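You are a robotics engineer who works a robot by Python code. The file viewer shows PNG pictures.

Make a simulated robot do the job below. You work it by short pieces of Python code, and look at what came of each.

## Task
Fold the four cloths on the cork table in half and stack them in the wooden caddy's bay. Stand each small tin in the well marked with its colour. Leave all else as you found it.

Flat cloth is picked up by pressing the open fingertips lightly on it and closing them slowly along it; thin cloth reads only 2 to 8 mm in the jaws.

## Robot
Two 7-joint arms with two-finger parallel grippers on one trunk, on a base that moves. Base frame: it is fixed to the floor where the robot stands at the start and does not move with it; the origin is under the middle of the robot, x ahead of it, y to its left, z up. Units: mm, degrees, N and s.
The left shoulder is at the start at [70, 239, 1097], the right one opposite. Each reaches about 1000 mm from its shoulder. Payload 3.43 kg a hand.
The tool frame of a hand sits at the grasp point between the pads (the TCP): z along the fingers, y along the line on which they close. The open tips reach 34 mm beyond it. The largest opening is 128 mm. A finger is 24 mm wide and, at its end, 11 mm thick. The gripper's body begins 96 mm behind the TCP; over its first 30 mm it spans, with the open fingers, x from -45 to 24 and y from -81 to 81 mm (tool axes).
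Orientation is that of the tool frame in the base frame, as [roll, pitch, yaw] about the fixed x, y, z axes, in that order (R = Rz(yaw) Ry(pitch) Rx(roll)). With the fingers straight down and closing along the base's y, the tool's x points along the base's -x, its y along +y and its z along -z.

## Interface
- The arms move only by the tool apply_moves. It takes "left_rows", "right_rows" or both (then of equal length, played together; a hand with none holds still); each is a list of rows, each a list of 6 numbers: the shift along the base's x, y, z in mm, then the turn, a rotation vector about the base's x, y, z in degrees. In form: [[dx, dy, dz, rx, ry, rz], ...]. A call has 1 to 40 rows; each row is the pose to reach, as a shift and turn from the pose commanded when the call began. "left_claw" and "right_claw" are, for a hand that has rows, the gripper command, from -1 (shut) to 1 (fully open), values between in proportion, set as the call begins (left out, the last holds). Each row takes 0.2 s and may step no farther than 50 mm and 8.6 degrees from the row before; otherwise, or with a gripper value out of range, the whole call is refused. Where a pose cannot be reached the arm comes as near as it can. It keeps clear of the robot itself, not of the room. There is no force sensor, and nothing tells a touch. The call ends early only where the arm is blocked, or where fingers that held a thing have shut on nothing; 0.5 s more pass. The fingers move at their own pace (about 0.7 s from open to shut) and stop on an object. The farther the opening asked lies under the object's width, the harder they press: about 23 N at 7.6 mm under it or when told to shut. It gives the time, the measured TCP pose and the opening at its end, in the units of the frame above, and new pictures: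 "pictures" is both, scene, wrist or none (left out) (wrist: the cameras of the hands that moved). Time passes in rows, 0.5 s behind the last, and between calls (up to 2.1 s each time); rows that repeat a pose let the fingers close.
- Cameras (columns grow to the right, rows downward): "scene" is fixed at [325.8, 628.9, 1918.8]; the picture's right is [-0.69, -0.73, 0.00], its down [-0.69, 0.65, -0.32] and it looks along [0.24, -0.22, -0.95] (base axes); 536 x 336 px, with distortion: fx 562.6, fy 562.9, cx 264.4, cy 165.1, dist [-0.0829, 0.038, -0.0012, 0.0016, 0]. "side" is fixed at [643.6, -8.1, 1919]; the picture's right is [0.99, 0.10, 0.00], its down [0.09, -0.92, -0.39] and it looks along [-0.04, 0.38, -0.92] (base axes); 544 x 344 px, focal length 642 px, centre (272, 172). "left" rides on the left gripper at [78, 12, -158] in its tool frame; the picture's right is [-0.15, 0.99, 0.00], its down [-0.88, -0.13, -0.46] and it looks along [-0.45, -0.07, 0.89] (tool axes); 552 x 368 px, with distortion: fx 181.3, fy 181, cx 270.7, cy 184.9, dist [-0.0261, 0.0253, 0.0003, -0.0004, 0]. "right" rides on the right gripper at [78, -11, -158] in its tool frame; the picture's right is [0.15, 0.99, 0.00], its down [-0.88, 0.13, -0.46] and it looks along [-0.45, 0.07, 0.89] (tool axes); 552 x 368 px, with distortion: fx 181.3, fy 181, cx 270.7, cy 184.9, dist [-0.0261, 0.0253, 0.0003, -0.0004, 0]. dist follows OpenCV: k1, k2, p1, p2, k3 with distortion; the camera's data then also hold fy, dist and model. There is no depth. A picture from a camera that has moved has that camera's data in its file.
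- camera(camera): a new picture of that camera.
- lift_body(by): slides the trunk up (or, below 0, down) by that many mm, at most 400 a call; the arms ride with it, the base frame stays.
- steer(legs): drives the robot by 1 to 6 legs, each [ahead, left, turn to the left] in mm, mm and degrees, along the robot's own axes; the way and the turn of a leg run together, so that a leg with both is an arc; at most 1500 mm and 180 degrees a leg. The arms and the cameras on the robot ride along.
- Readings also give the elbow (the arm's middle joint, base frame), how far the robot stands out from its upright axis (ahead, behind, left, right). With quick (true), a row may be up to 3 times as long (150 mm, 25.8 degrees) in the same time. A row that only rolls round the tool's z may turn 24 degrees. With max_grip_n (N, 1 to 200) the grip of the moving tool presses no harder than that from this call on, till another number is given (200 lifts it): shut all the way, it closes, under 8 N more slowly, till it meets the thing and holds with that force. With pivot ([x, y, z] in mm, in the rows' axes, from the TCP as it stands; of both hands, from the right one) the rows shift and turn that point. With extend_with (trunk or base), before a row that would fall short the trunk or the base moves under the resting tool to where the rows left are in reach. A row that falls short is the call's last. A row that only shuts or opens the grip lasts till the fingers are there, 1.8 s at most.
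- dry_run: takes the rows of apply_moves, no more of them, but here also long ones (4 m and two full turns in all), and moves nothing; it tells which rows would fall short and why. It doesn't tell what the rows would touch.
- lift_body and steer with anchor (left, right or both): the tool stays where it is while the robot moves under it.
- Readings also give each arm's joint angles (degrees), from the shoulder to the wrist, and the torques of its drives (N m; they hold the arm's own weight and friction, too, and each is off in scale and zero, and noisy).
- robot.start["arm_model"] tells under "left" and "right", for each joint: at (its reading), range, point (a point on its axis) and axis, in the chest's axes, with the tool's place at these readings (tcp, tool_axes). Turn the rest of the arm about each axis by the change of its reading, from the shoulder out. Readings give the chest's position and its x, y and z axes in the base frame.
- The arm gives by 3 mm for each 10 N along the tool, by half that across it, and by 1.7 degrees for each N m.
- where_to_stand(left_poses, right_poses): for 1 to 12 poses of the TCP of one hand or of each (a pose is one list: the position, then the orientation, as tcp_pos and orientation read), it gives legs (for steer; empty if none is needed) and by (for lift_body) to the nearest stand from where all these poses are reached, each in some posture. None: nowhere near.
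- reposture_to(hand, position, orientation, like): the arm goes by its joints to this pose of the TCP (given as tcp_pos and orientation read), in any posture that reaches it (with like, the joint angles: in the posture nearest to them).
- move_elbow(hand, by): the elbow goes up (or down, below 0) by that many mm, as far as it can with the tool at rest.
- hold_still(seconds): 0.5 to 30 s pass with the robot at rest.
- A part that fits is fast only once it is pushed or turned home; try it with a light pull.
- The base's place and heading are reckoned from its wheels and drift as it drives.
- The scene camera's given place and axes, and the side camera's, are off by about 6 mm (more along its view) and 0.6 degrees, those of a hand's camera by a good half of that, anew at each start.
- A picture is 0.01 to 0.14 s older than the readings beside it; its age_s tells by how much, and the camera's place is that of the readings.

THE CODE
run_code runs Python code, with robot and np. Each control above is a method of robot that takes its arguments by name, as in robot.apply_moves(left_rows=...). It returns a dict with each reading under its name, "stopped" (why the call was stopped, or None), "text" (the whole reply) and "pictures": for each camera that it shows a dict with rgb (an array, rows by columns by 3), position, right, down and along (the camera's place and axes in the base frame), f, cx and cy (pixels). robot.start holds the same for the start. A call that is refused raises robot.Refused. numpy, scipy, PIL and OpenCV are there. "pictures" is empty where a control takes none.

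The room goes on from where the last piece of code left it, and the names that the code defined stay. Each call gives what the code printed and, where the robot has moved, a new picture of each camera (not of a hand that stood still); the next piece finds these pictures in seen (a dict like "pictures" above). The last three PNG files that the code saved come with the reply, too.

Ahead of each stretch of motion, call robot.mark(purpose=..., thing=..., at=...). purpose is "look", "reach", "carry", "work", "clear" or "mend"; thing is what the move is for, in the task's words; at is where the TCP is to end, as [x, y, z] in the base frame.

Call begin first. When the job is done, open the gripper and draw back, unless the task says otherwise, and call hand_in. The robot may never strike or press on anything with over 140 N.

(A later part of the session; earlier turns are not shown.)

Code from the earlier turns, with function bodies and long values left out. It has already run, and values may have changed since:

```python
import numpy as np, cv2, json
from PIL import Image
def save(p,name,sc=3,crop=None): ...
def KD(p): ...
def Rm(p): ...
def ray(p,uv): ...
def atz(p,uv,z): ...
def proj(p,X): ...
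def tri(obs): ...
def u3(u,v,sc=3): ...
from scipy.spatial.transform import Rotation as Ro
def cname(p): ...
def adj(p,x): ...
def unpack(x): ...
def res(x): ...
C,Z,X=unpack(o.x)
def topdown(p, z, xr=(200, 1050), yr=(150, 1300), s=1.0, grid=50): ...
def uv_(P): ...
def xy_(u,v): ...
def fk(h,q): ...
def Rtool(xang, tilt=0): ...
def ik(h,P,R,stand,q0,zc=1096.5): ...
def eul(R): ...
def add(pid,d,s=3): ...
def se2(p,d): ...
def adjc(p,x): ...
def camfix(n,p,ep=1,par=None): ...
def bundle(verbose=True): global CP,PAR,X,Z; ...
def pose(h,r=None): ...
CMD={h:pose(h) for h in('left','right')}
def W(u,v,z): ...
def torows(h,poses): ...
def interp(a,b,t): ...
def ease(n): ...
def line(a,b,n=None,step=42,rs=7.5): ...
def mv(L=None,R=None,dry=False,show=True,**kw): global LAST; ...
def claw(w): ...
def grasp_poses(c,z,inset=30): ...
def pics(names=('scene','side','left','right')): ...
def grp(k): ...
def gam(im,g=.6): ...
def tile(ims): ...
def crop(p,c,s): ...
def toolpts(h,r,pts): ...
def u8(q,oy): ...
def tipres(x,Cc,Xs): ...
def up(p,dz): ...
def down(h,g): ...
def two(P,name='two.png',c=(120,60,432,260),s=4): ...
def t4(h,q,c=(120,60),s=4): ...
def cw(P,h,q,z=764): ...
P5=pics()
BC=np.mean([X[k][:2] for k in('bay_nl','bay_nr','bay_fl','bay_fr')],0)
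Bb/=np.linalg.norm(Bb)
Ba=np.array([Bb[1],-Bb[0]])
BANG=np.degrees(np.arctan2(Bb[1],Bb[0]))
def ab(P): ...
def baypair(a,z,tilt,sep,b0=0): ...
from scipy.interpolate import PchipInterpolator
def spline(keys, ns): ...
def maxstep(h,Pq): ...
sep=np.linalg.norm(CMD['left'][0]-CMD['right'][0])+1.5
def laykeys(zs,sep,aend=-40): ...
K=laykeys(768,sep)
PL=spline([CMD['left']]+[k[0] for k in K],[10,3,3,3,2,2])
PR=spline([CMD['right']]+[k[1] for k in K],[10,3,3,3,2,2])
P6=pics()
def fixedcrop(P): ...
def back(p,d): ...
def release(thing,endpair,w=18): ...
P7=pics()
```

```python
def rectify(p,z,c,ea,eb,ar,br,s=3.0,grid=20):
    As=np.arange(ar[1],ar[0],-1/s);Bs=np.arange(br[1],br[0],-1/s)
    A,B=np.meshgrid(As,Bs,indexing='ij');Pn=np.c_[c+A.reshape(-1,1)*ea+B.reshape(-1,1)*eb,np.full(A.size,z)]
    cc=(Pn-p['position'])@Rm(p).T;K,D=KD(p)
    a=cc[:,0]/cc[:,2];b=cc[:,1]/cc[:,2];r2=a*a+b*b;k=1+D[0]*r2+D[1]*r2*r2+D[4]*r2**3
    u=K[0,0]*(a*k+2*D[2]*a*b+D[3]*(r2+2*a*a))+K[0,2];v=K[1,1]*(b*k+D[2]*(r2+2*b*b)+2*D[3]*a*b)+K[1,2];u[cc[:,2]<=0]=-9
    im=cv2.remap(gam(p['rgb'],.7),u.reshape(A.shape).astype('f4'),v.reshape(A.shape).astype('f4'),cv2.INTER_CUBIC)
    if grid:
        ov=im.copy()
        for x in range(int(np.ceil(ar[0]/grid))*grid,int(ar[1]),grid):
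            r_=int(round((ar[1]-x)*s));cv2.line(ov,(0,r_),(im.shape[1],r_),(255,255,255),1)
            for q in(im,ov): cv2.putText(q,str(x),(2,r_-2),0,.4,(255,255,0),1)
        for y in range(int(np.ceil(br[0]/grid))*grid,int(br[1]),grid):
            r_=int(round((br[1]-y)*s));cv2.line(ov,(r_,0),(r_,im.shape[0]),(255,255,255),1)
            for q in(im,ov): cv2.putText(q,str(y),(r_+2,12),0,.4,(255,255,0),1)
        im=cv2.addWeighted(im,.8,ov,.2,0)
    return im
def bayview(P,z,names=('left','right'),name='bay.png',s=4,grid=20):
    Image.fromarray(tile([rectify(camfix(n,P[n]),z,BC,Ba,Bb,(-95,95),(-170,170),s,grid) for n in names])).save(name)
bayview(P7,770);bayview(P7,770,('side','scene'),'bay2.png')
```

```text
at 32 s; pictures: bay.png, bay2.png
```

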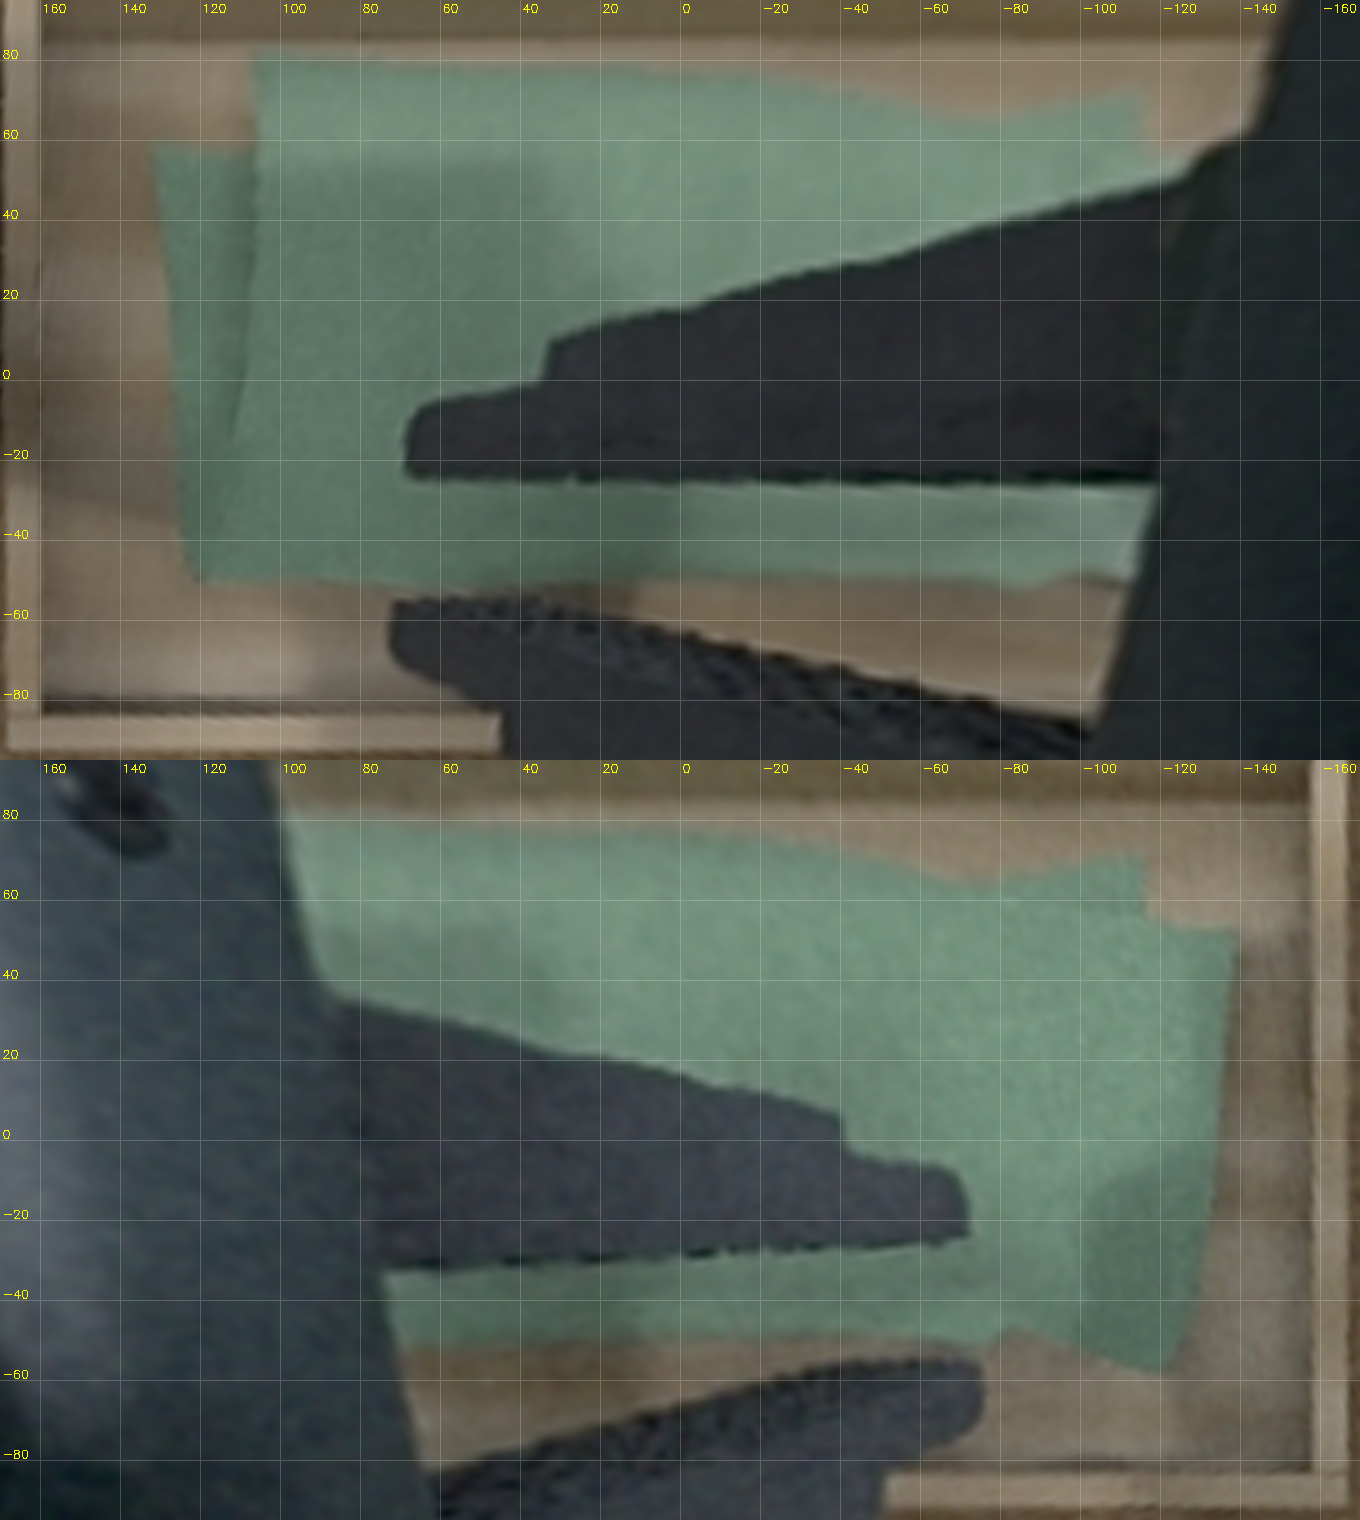

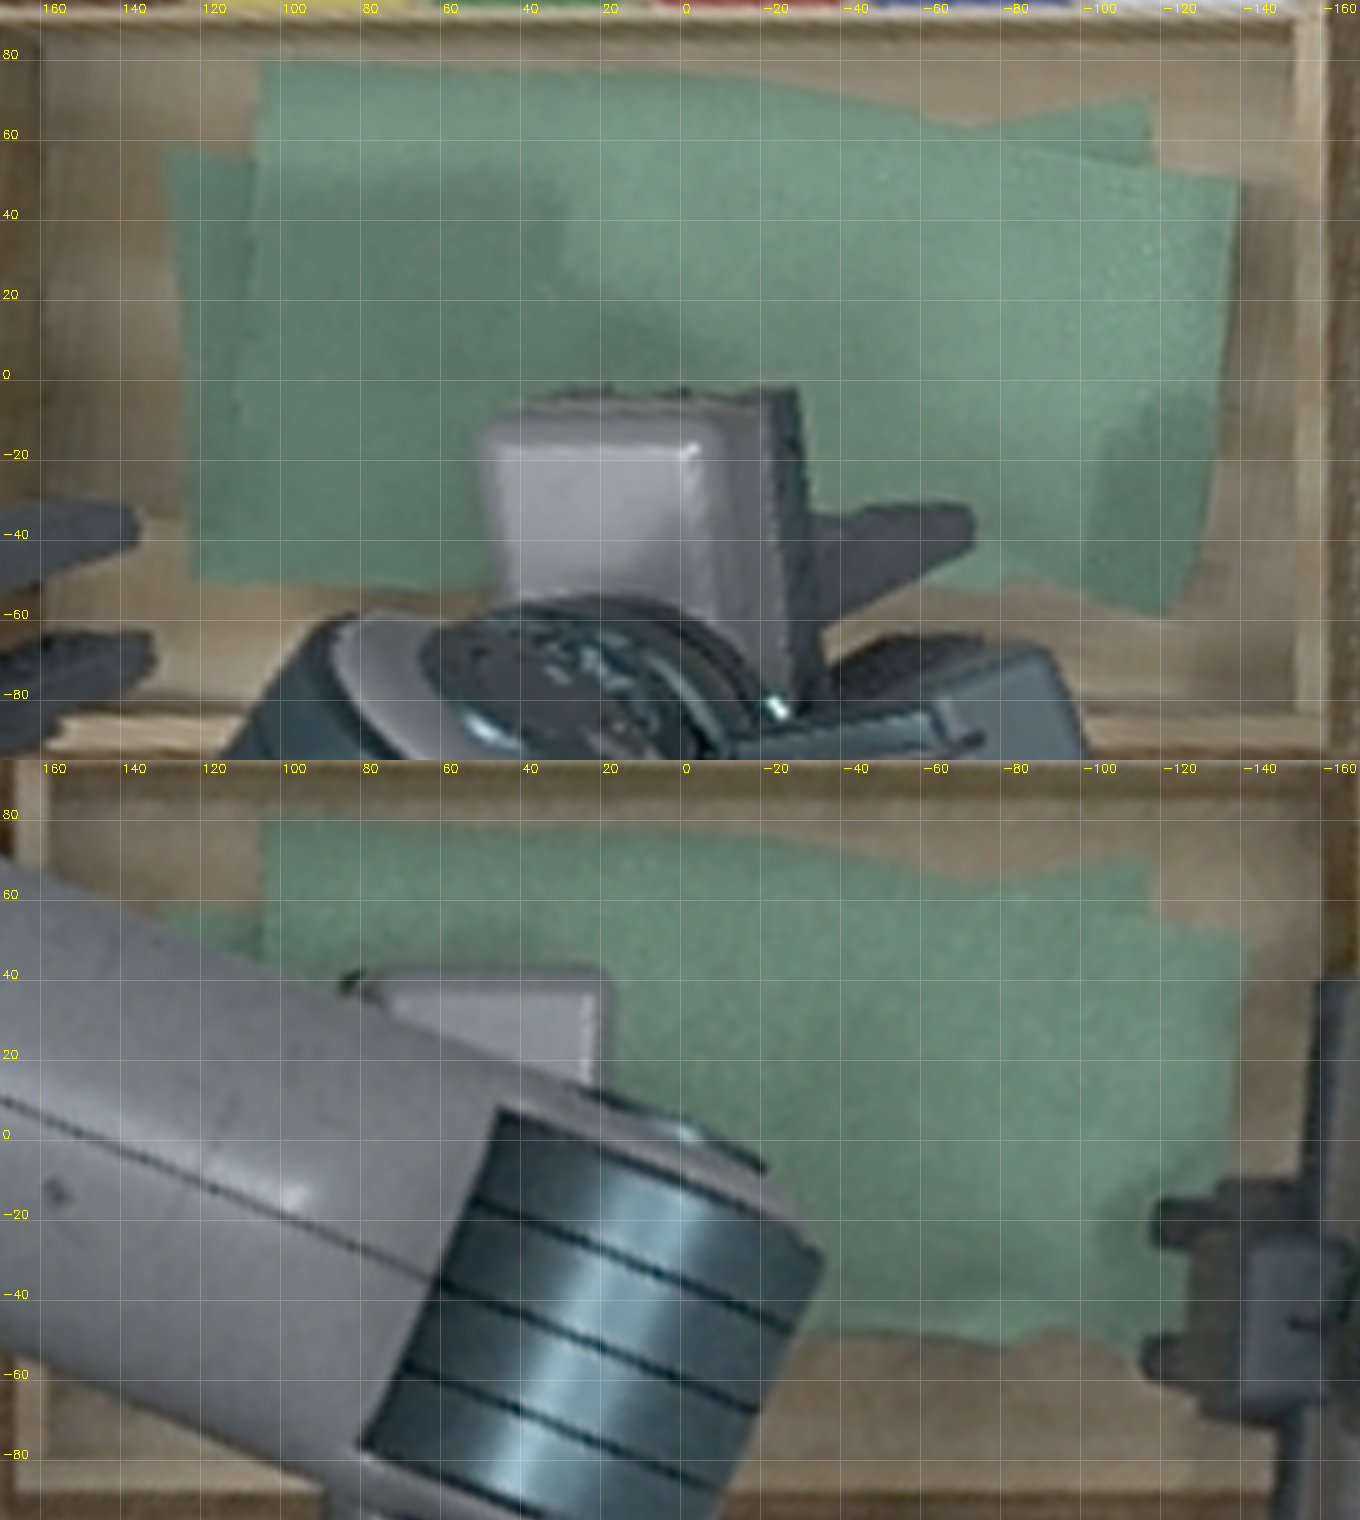

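```python
def bayhand(h,a,b,z,tilt): return baypair(a,z,tilt,0,b)[0 if h=='left' else 1]
kl=[CMD['left'],bayhand('left',55,88,812,7),bayhand('left',68,88,778,5),bayhand('left',68,88,768.7,5)]
kr=[CMD['right'],bayhand('right',57,-105,812,7),bayhand('right',70.5,-106,778,5),bayhand('right',70.5,-106,766.7,5)]
PL=spline(kl,[4,3,3]);PR=spline(kr,[4,3,3]);print(maxstep('left',PL),maxstep('right',PR))
d=mv(PL,PR,dry=True)
if 'every row' in d['text']:
    robot.mark(purpose='mend',thing='square the green cloth',at=[float(a) for a in PL[-1][0]])
    r=mv(PL,PR,left_claw=-1,right_claw=-1)
    P8=pics();two(P8,c=(90,40,462,260),s=3.4);fixedcrop(P8)
```

```text
(np.float64(40.6), np.float64(2.4)) (np.float64(41.2), np.float64(2.4))
every row is in reach
left uv [355.4 303.9] z 805.5 err [0.2 0.3 2.9] rot [ 0.  -0.2  0.1] w 0.0 q [  90.  -14. -100.   65.   90.  -80.   -8.] tq [24.43, -1.85, 6.69, 0.27, 0.06, 0.22, 0.02]
right uv [365.3 110.2] z 804.2 err [-0.9  0.2  3.6] rot [ 0.2 -0.3  0.1] w 0.0 q [ 80.  61. -85. 100.  81. -83. -53.] tq [17.93, -0.32, 10.42, 3.83, -0.13, -0.2, 0.5]
at 34 s; pictures: scene, right, left, side, two.png, fx.png
```

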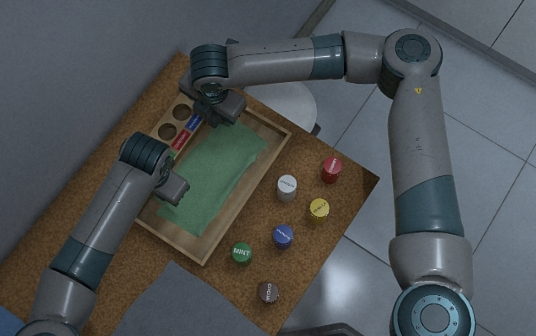

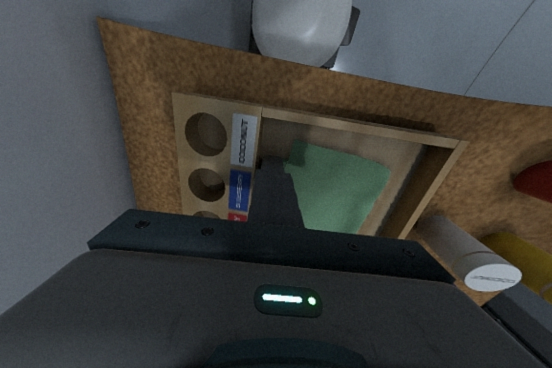

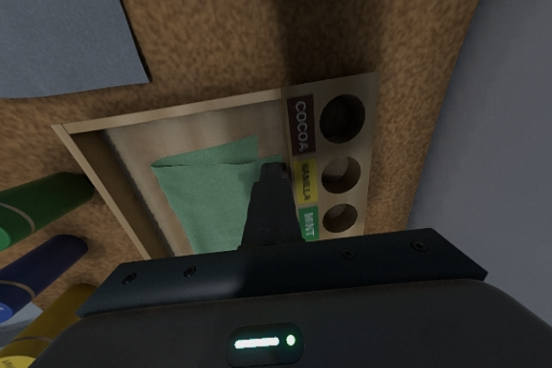

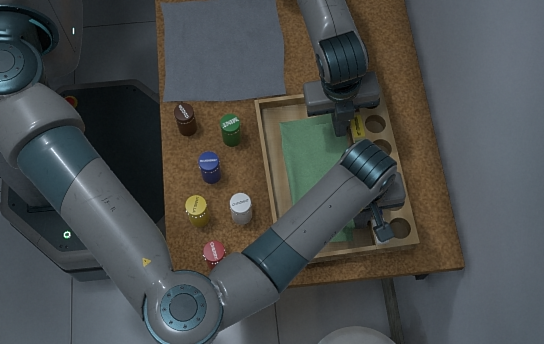

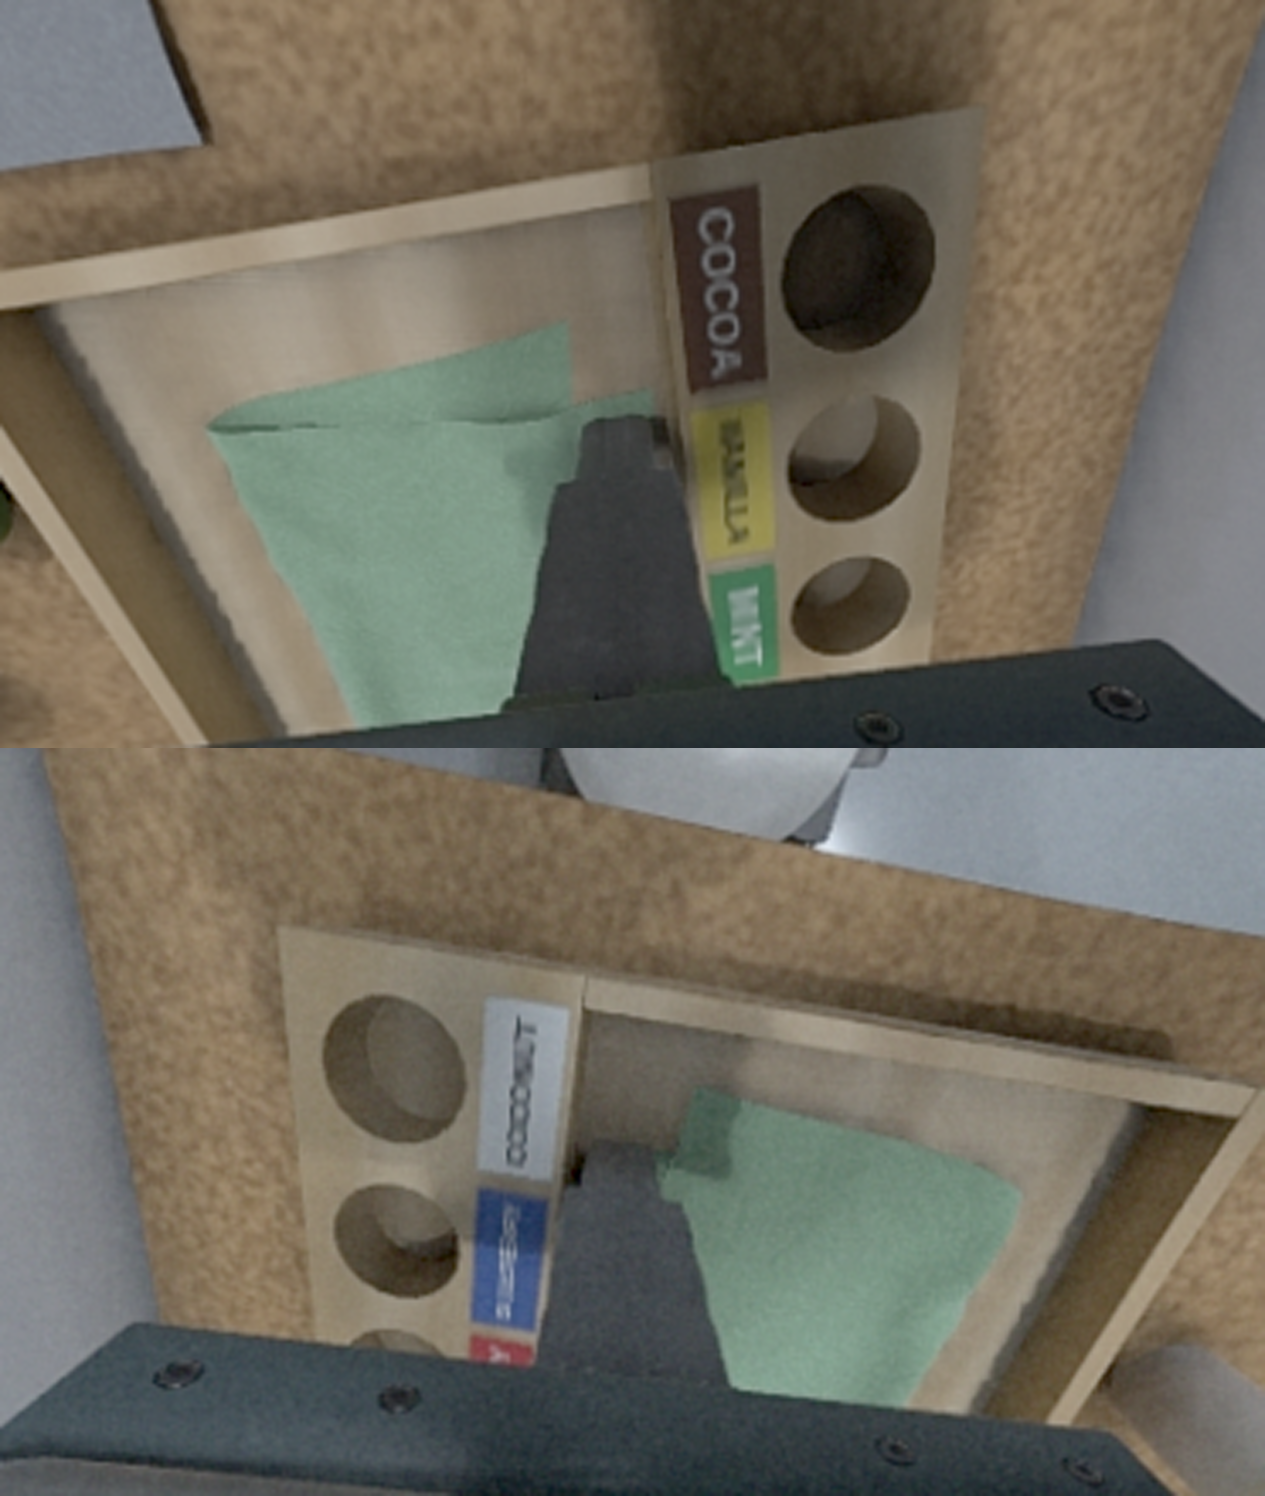

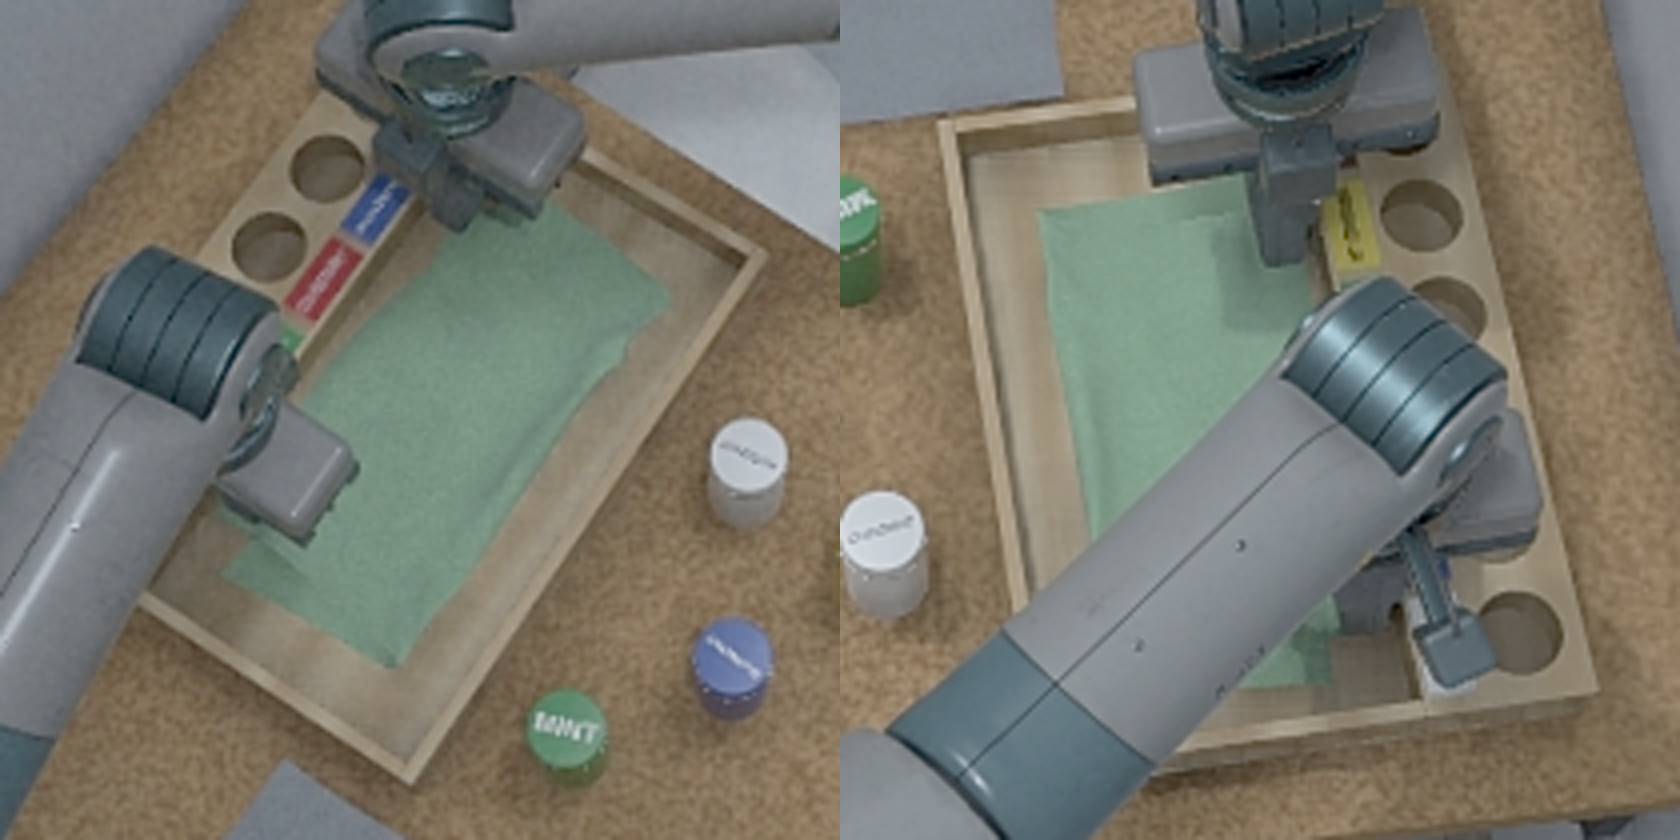

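```python
e=bayhand('left',65,113,768.9,5)
robot.mark(purpose='mend',thing='square the green cloth',at=[float(a) for a in e[0]])
r=mv(L=line(CMD['left'],e,n=6))
P9=pics();two(P9,c=(90,40,462,260),s=3.4);bayview(P9,771.5);bayview(P9,771.5,('side','scene'),'bay2.png')
```

```text
left uv [350.8 327.2] z 805.5 err [-0.  -1.3  2.7] rot [-0.1 -0.2 -0. ] w 0.0 q [  91.  -10. -101.   71.   90.  -78.   -6.] tq [24.04, 1.41, 5.75, 0.31, -0.11, -0.23, 0.05]
at 36 s; pictures: scene, left, side, two.png, bay.png, bay2.png
```

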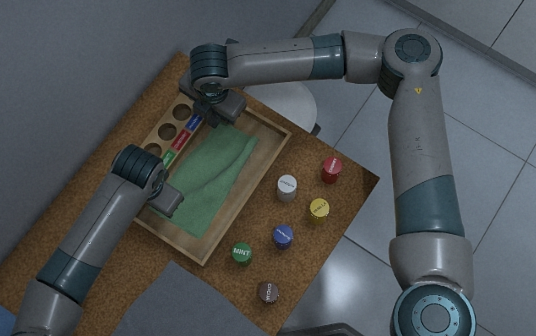

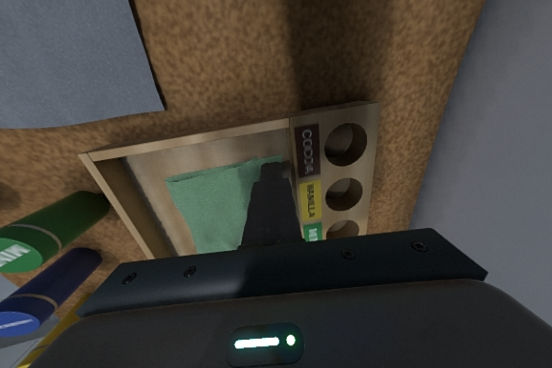

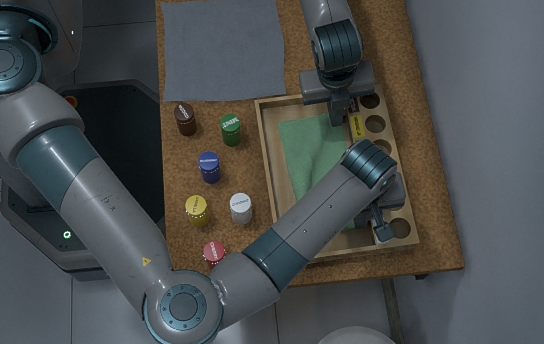

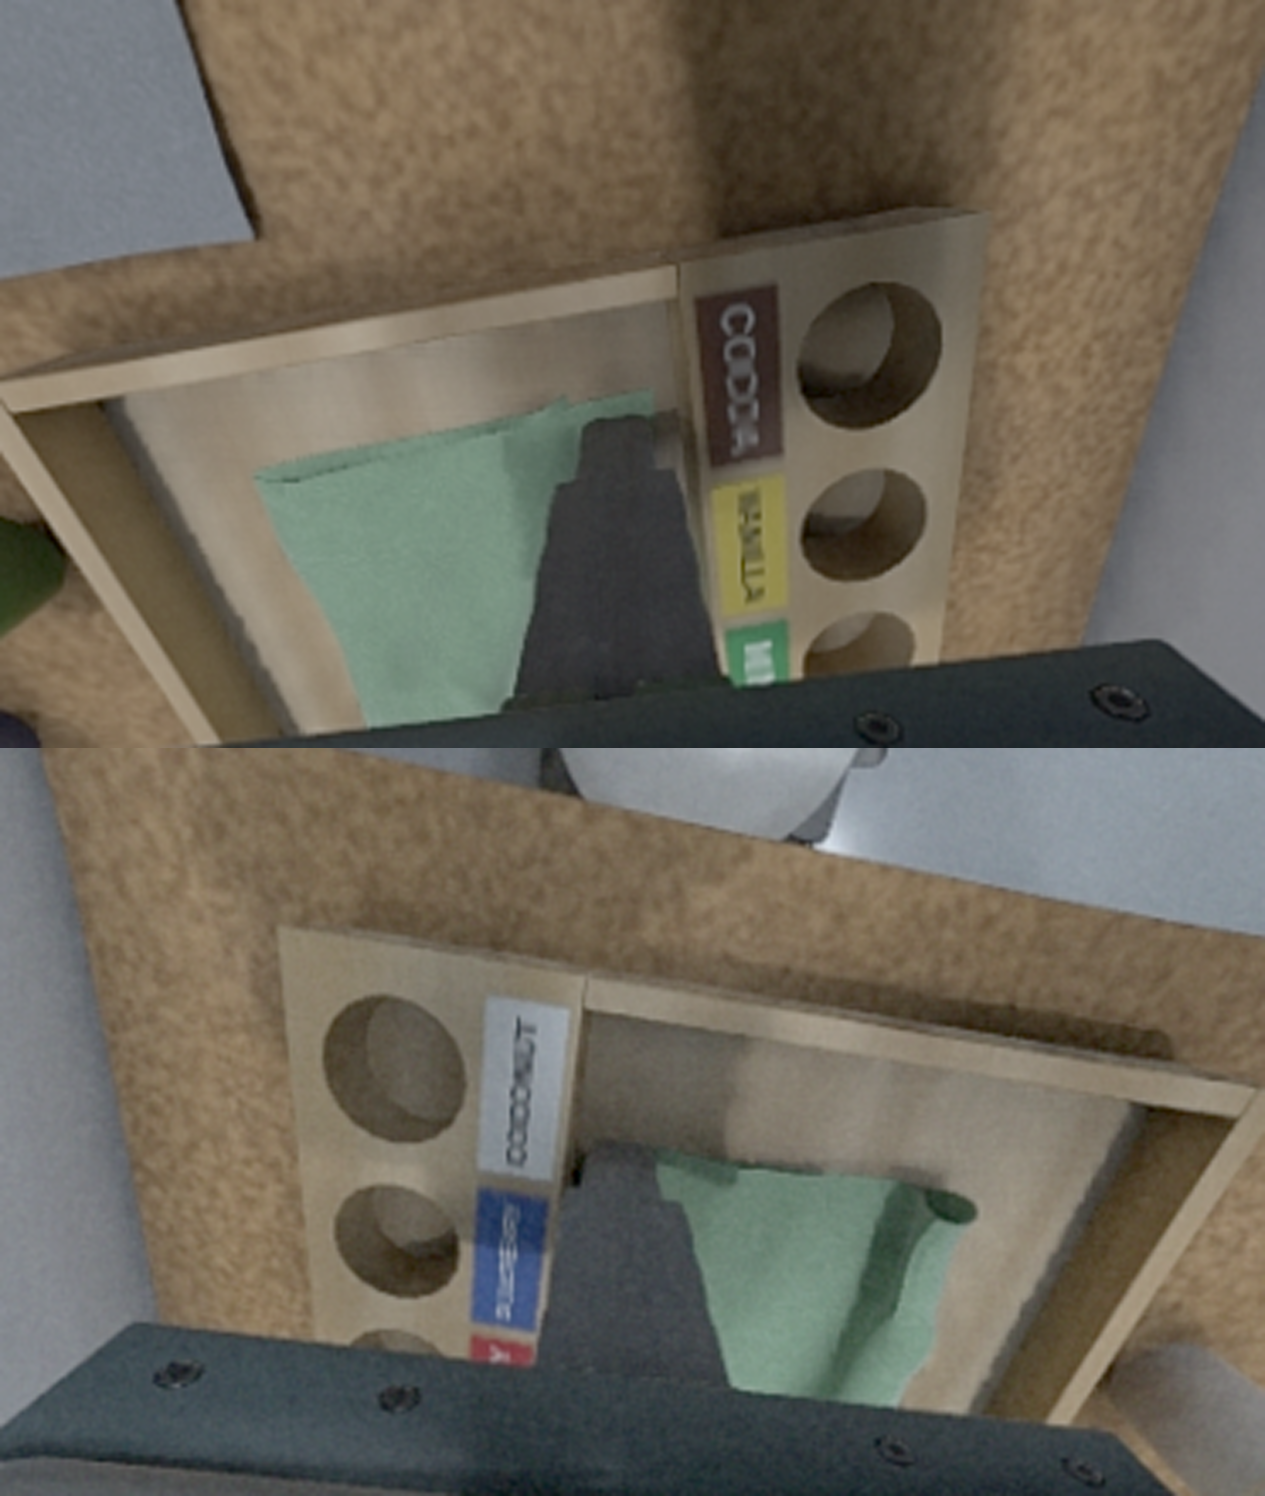

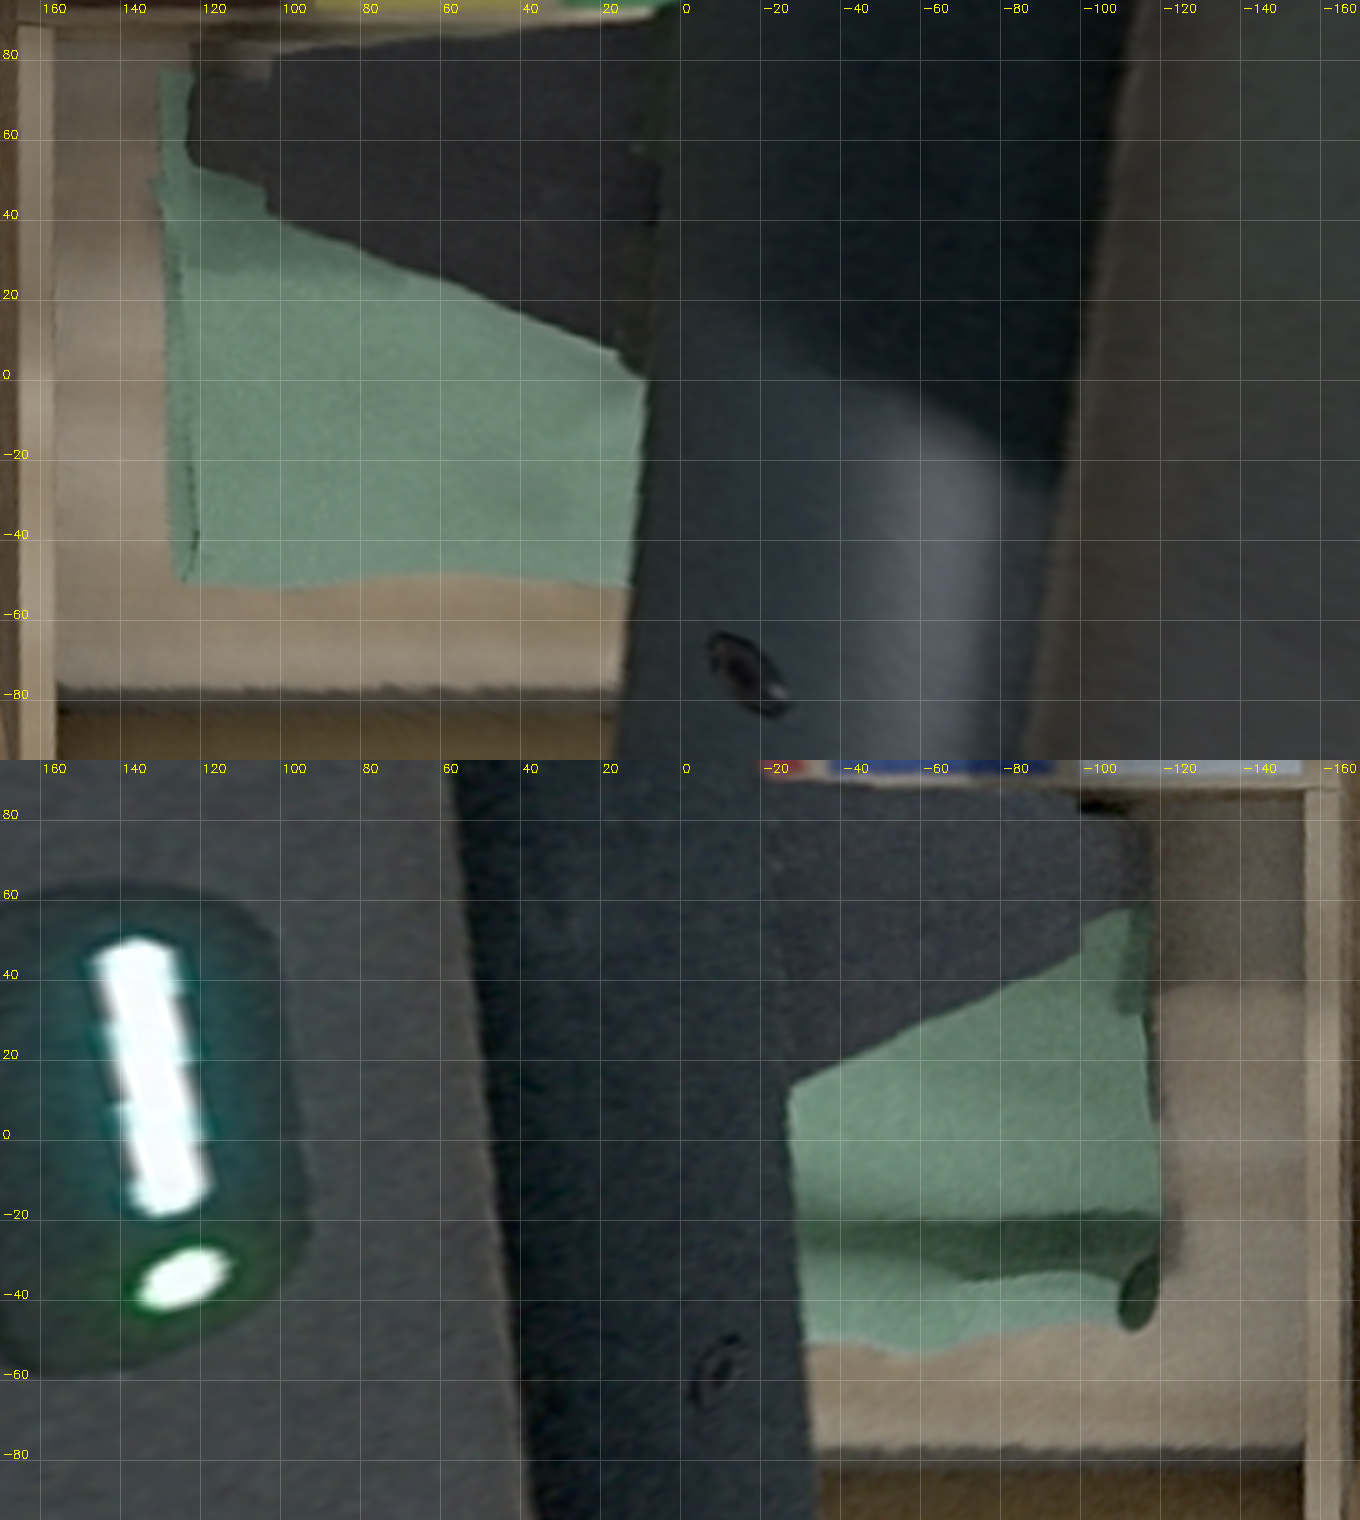

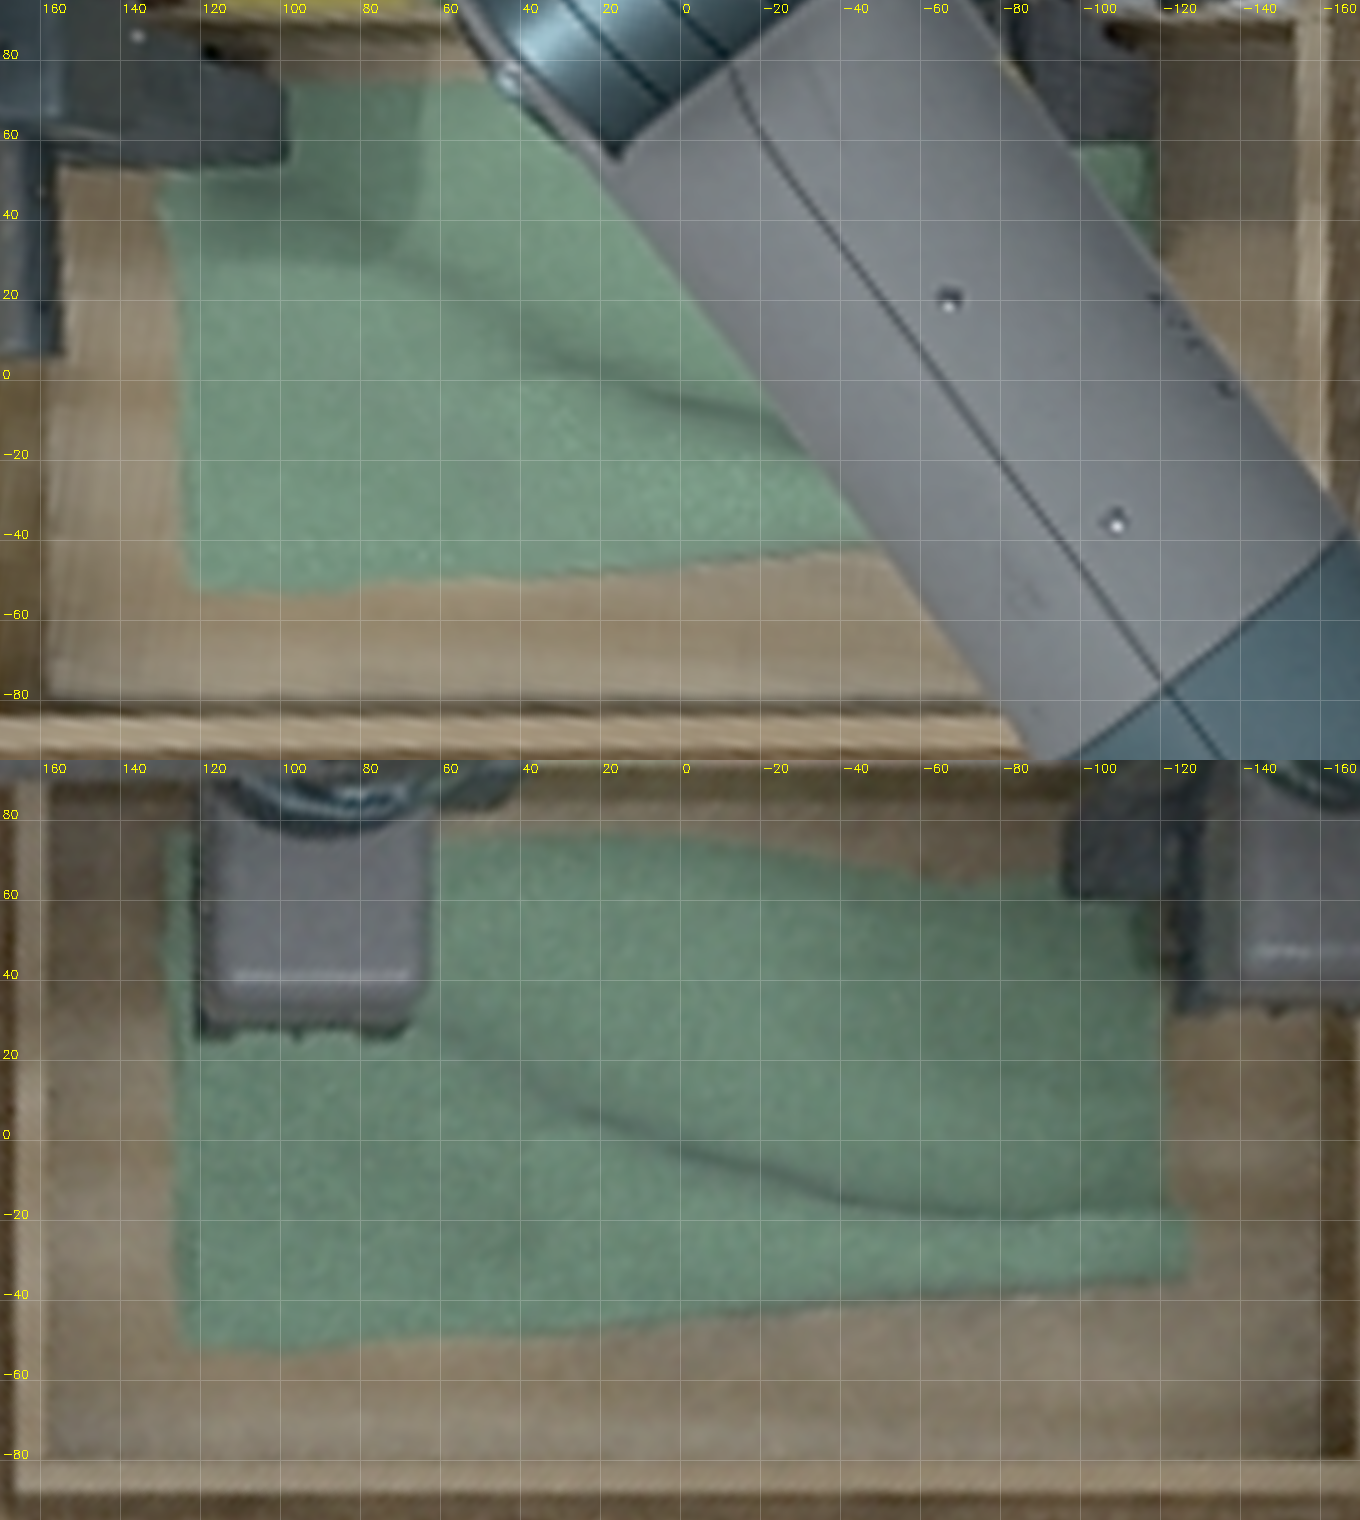

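```python
def gposes(c,off=-10,inset=30,zl=792.6,zr=791.3):
    L,R=grasp_poses(c,0,inset);n=np.cross(L[1][:,0],[0,0,1.])  # +u direction
    return (L[0]+n*off+[0,0,zl],L[1]),(R[0]+n*off+[0,0,zr],R[1])
gL,gR=gposes('gray');print(uv_(gL[0]),uv_(gR[0]))
def mid(a,b,t,z):
    p=interp(a,b,t);return (np.r_[p[0][:2],z],p[1])
def toward(h,g,ns=(3,5,5,3,3)):
    c=CMD[h]
    return spline([c,mid(c,g,0.0,860),mid(c,g,.5,915),mid(c,g,.99,878),up(g,12),g],ns)
PL=toward('left',gL,(3,5,6,3,3));PR=toward('right',gR,(3,5,6,3,3));print(maxstep('left',PL),maxstep('right',PR))
for p,R_ in PR: print(uv_(p),round(p[2]-34),end='; ')
d=mv(PL,PR,dry=True)
```

```text
[127.1 623.6] [125.3 434.8]
(np.float64(49.5), np.float64(0.8)) (np.float64(53.8), np.float64(0.8))
[366.2 109.9] 783; [366.2 109.9] 806; [366.2 109.9] 826; [357.1 122.1] 841; [334.2 153. ] 856; [303.8 194.1] 869; [272.2 236.7] 878; [245.8 272.4] 881; [222.1 304.2] 880; [196.5 338.9] 876; [171.5 372.5] 870; [149.9 401.7] 863; [134.5 422.5] 854; [127.8 431.6] 844; [126.5 433.3] 821; [125.7 434.4] 789; [125.3 434.8] 769; [125.3 434.8] 763; [125.3 434.8] 759; [125.3 434.8] 757; every row is in reach
at 36 s; pictures: scene, side
```

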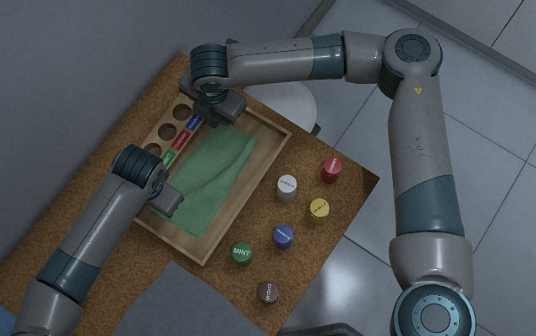

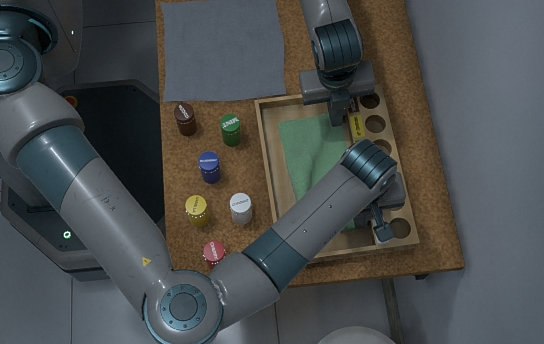

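```python
eL=bayhand('left',55,118,830,5);eR=bayhand('right',60,-100,830,5)
robot.mark(purpose='clear',thing='green cloth',at=[float(a) for a in eL[0]])
r=mv(spline([CMD['left'],up(CMD['left'],20),eL],[2,2]),spline([CMD['right'],up(CMD['right'],22),eR],[2,2]))
P10=pics();two(P10,c=(90,40,462,260),s=3.4);bayview(P10,771.5,('right','scene'))
```

```text
left uv [341.  333.1] z 863.8 err [ 0.1  0.1 -0.1] rot [ 0.1  0.  -0. ] w 0.0 q [ 96.  -9. -98.  75.  92. -83.  -5.] tq [28.14, 0.74, 9.1, -0.83, -0.12, 0.1, -0.01]
right uv [355.  115.3] z 864.4 err [-0.4 -0.2  0.5] rot [ 0.2 -0.1  0.1] w 0.0 q [ 84.  62. -82. 103.  85. -90. -51.] tq [20.41, -1.28, 12.02, 3.56, 0.02, -0.35, 0.55]
at 37 s; pictures: scene, right, left, side, two.png, bay.png
```

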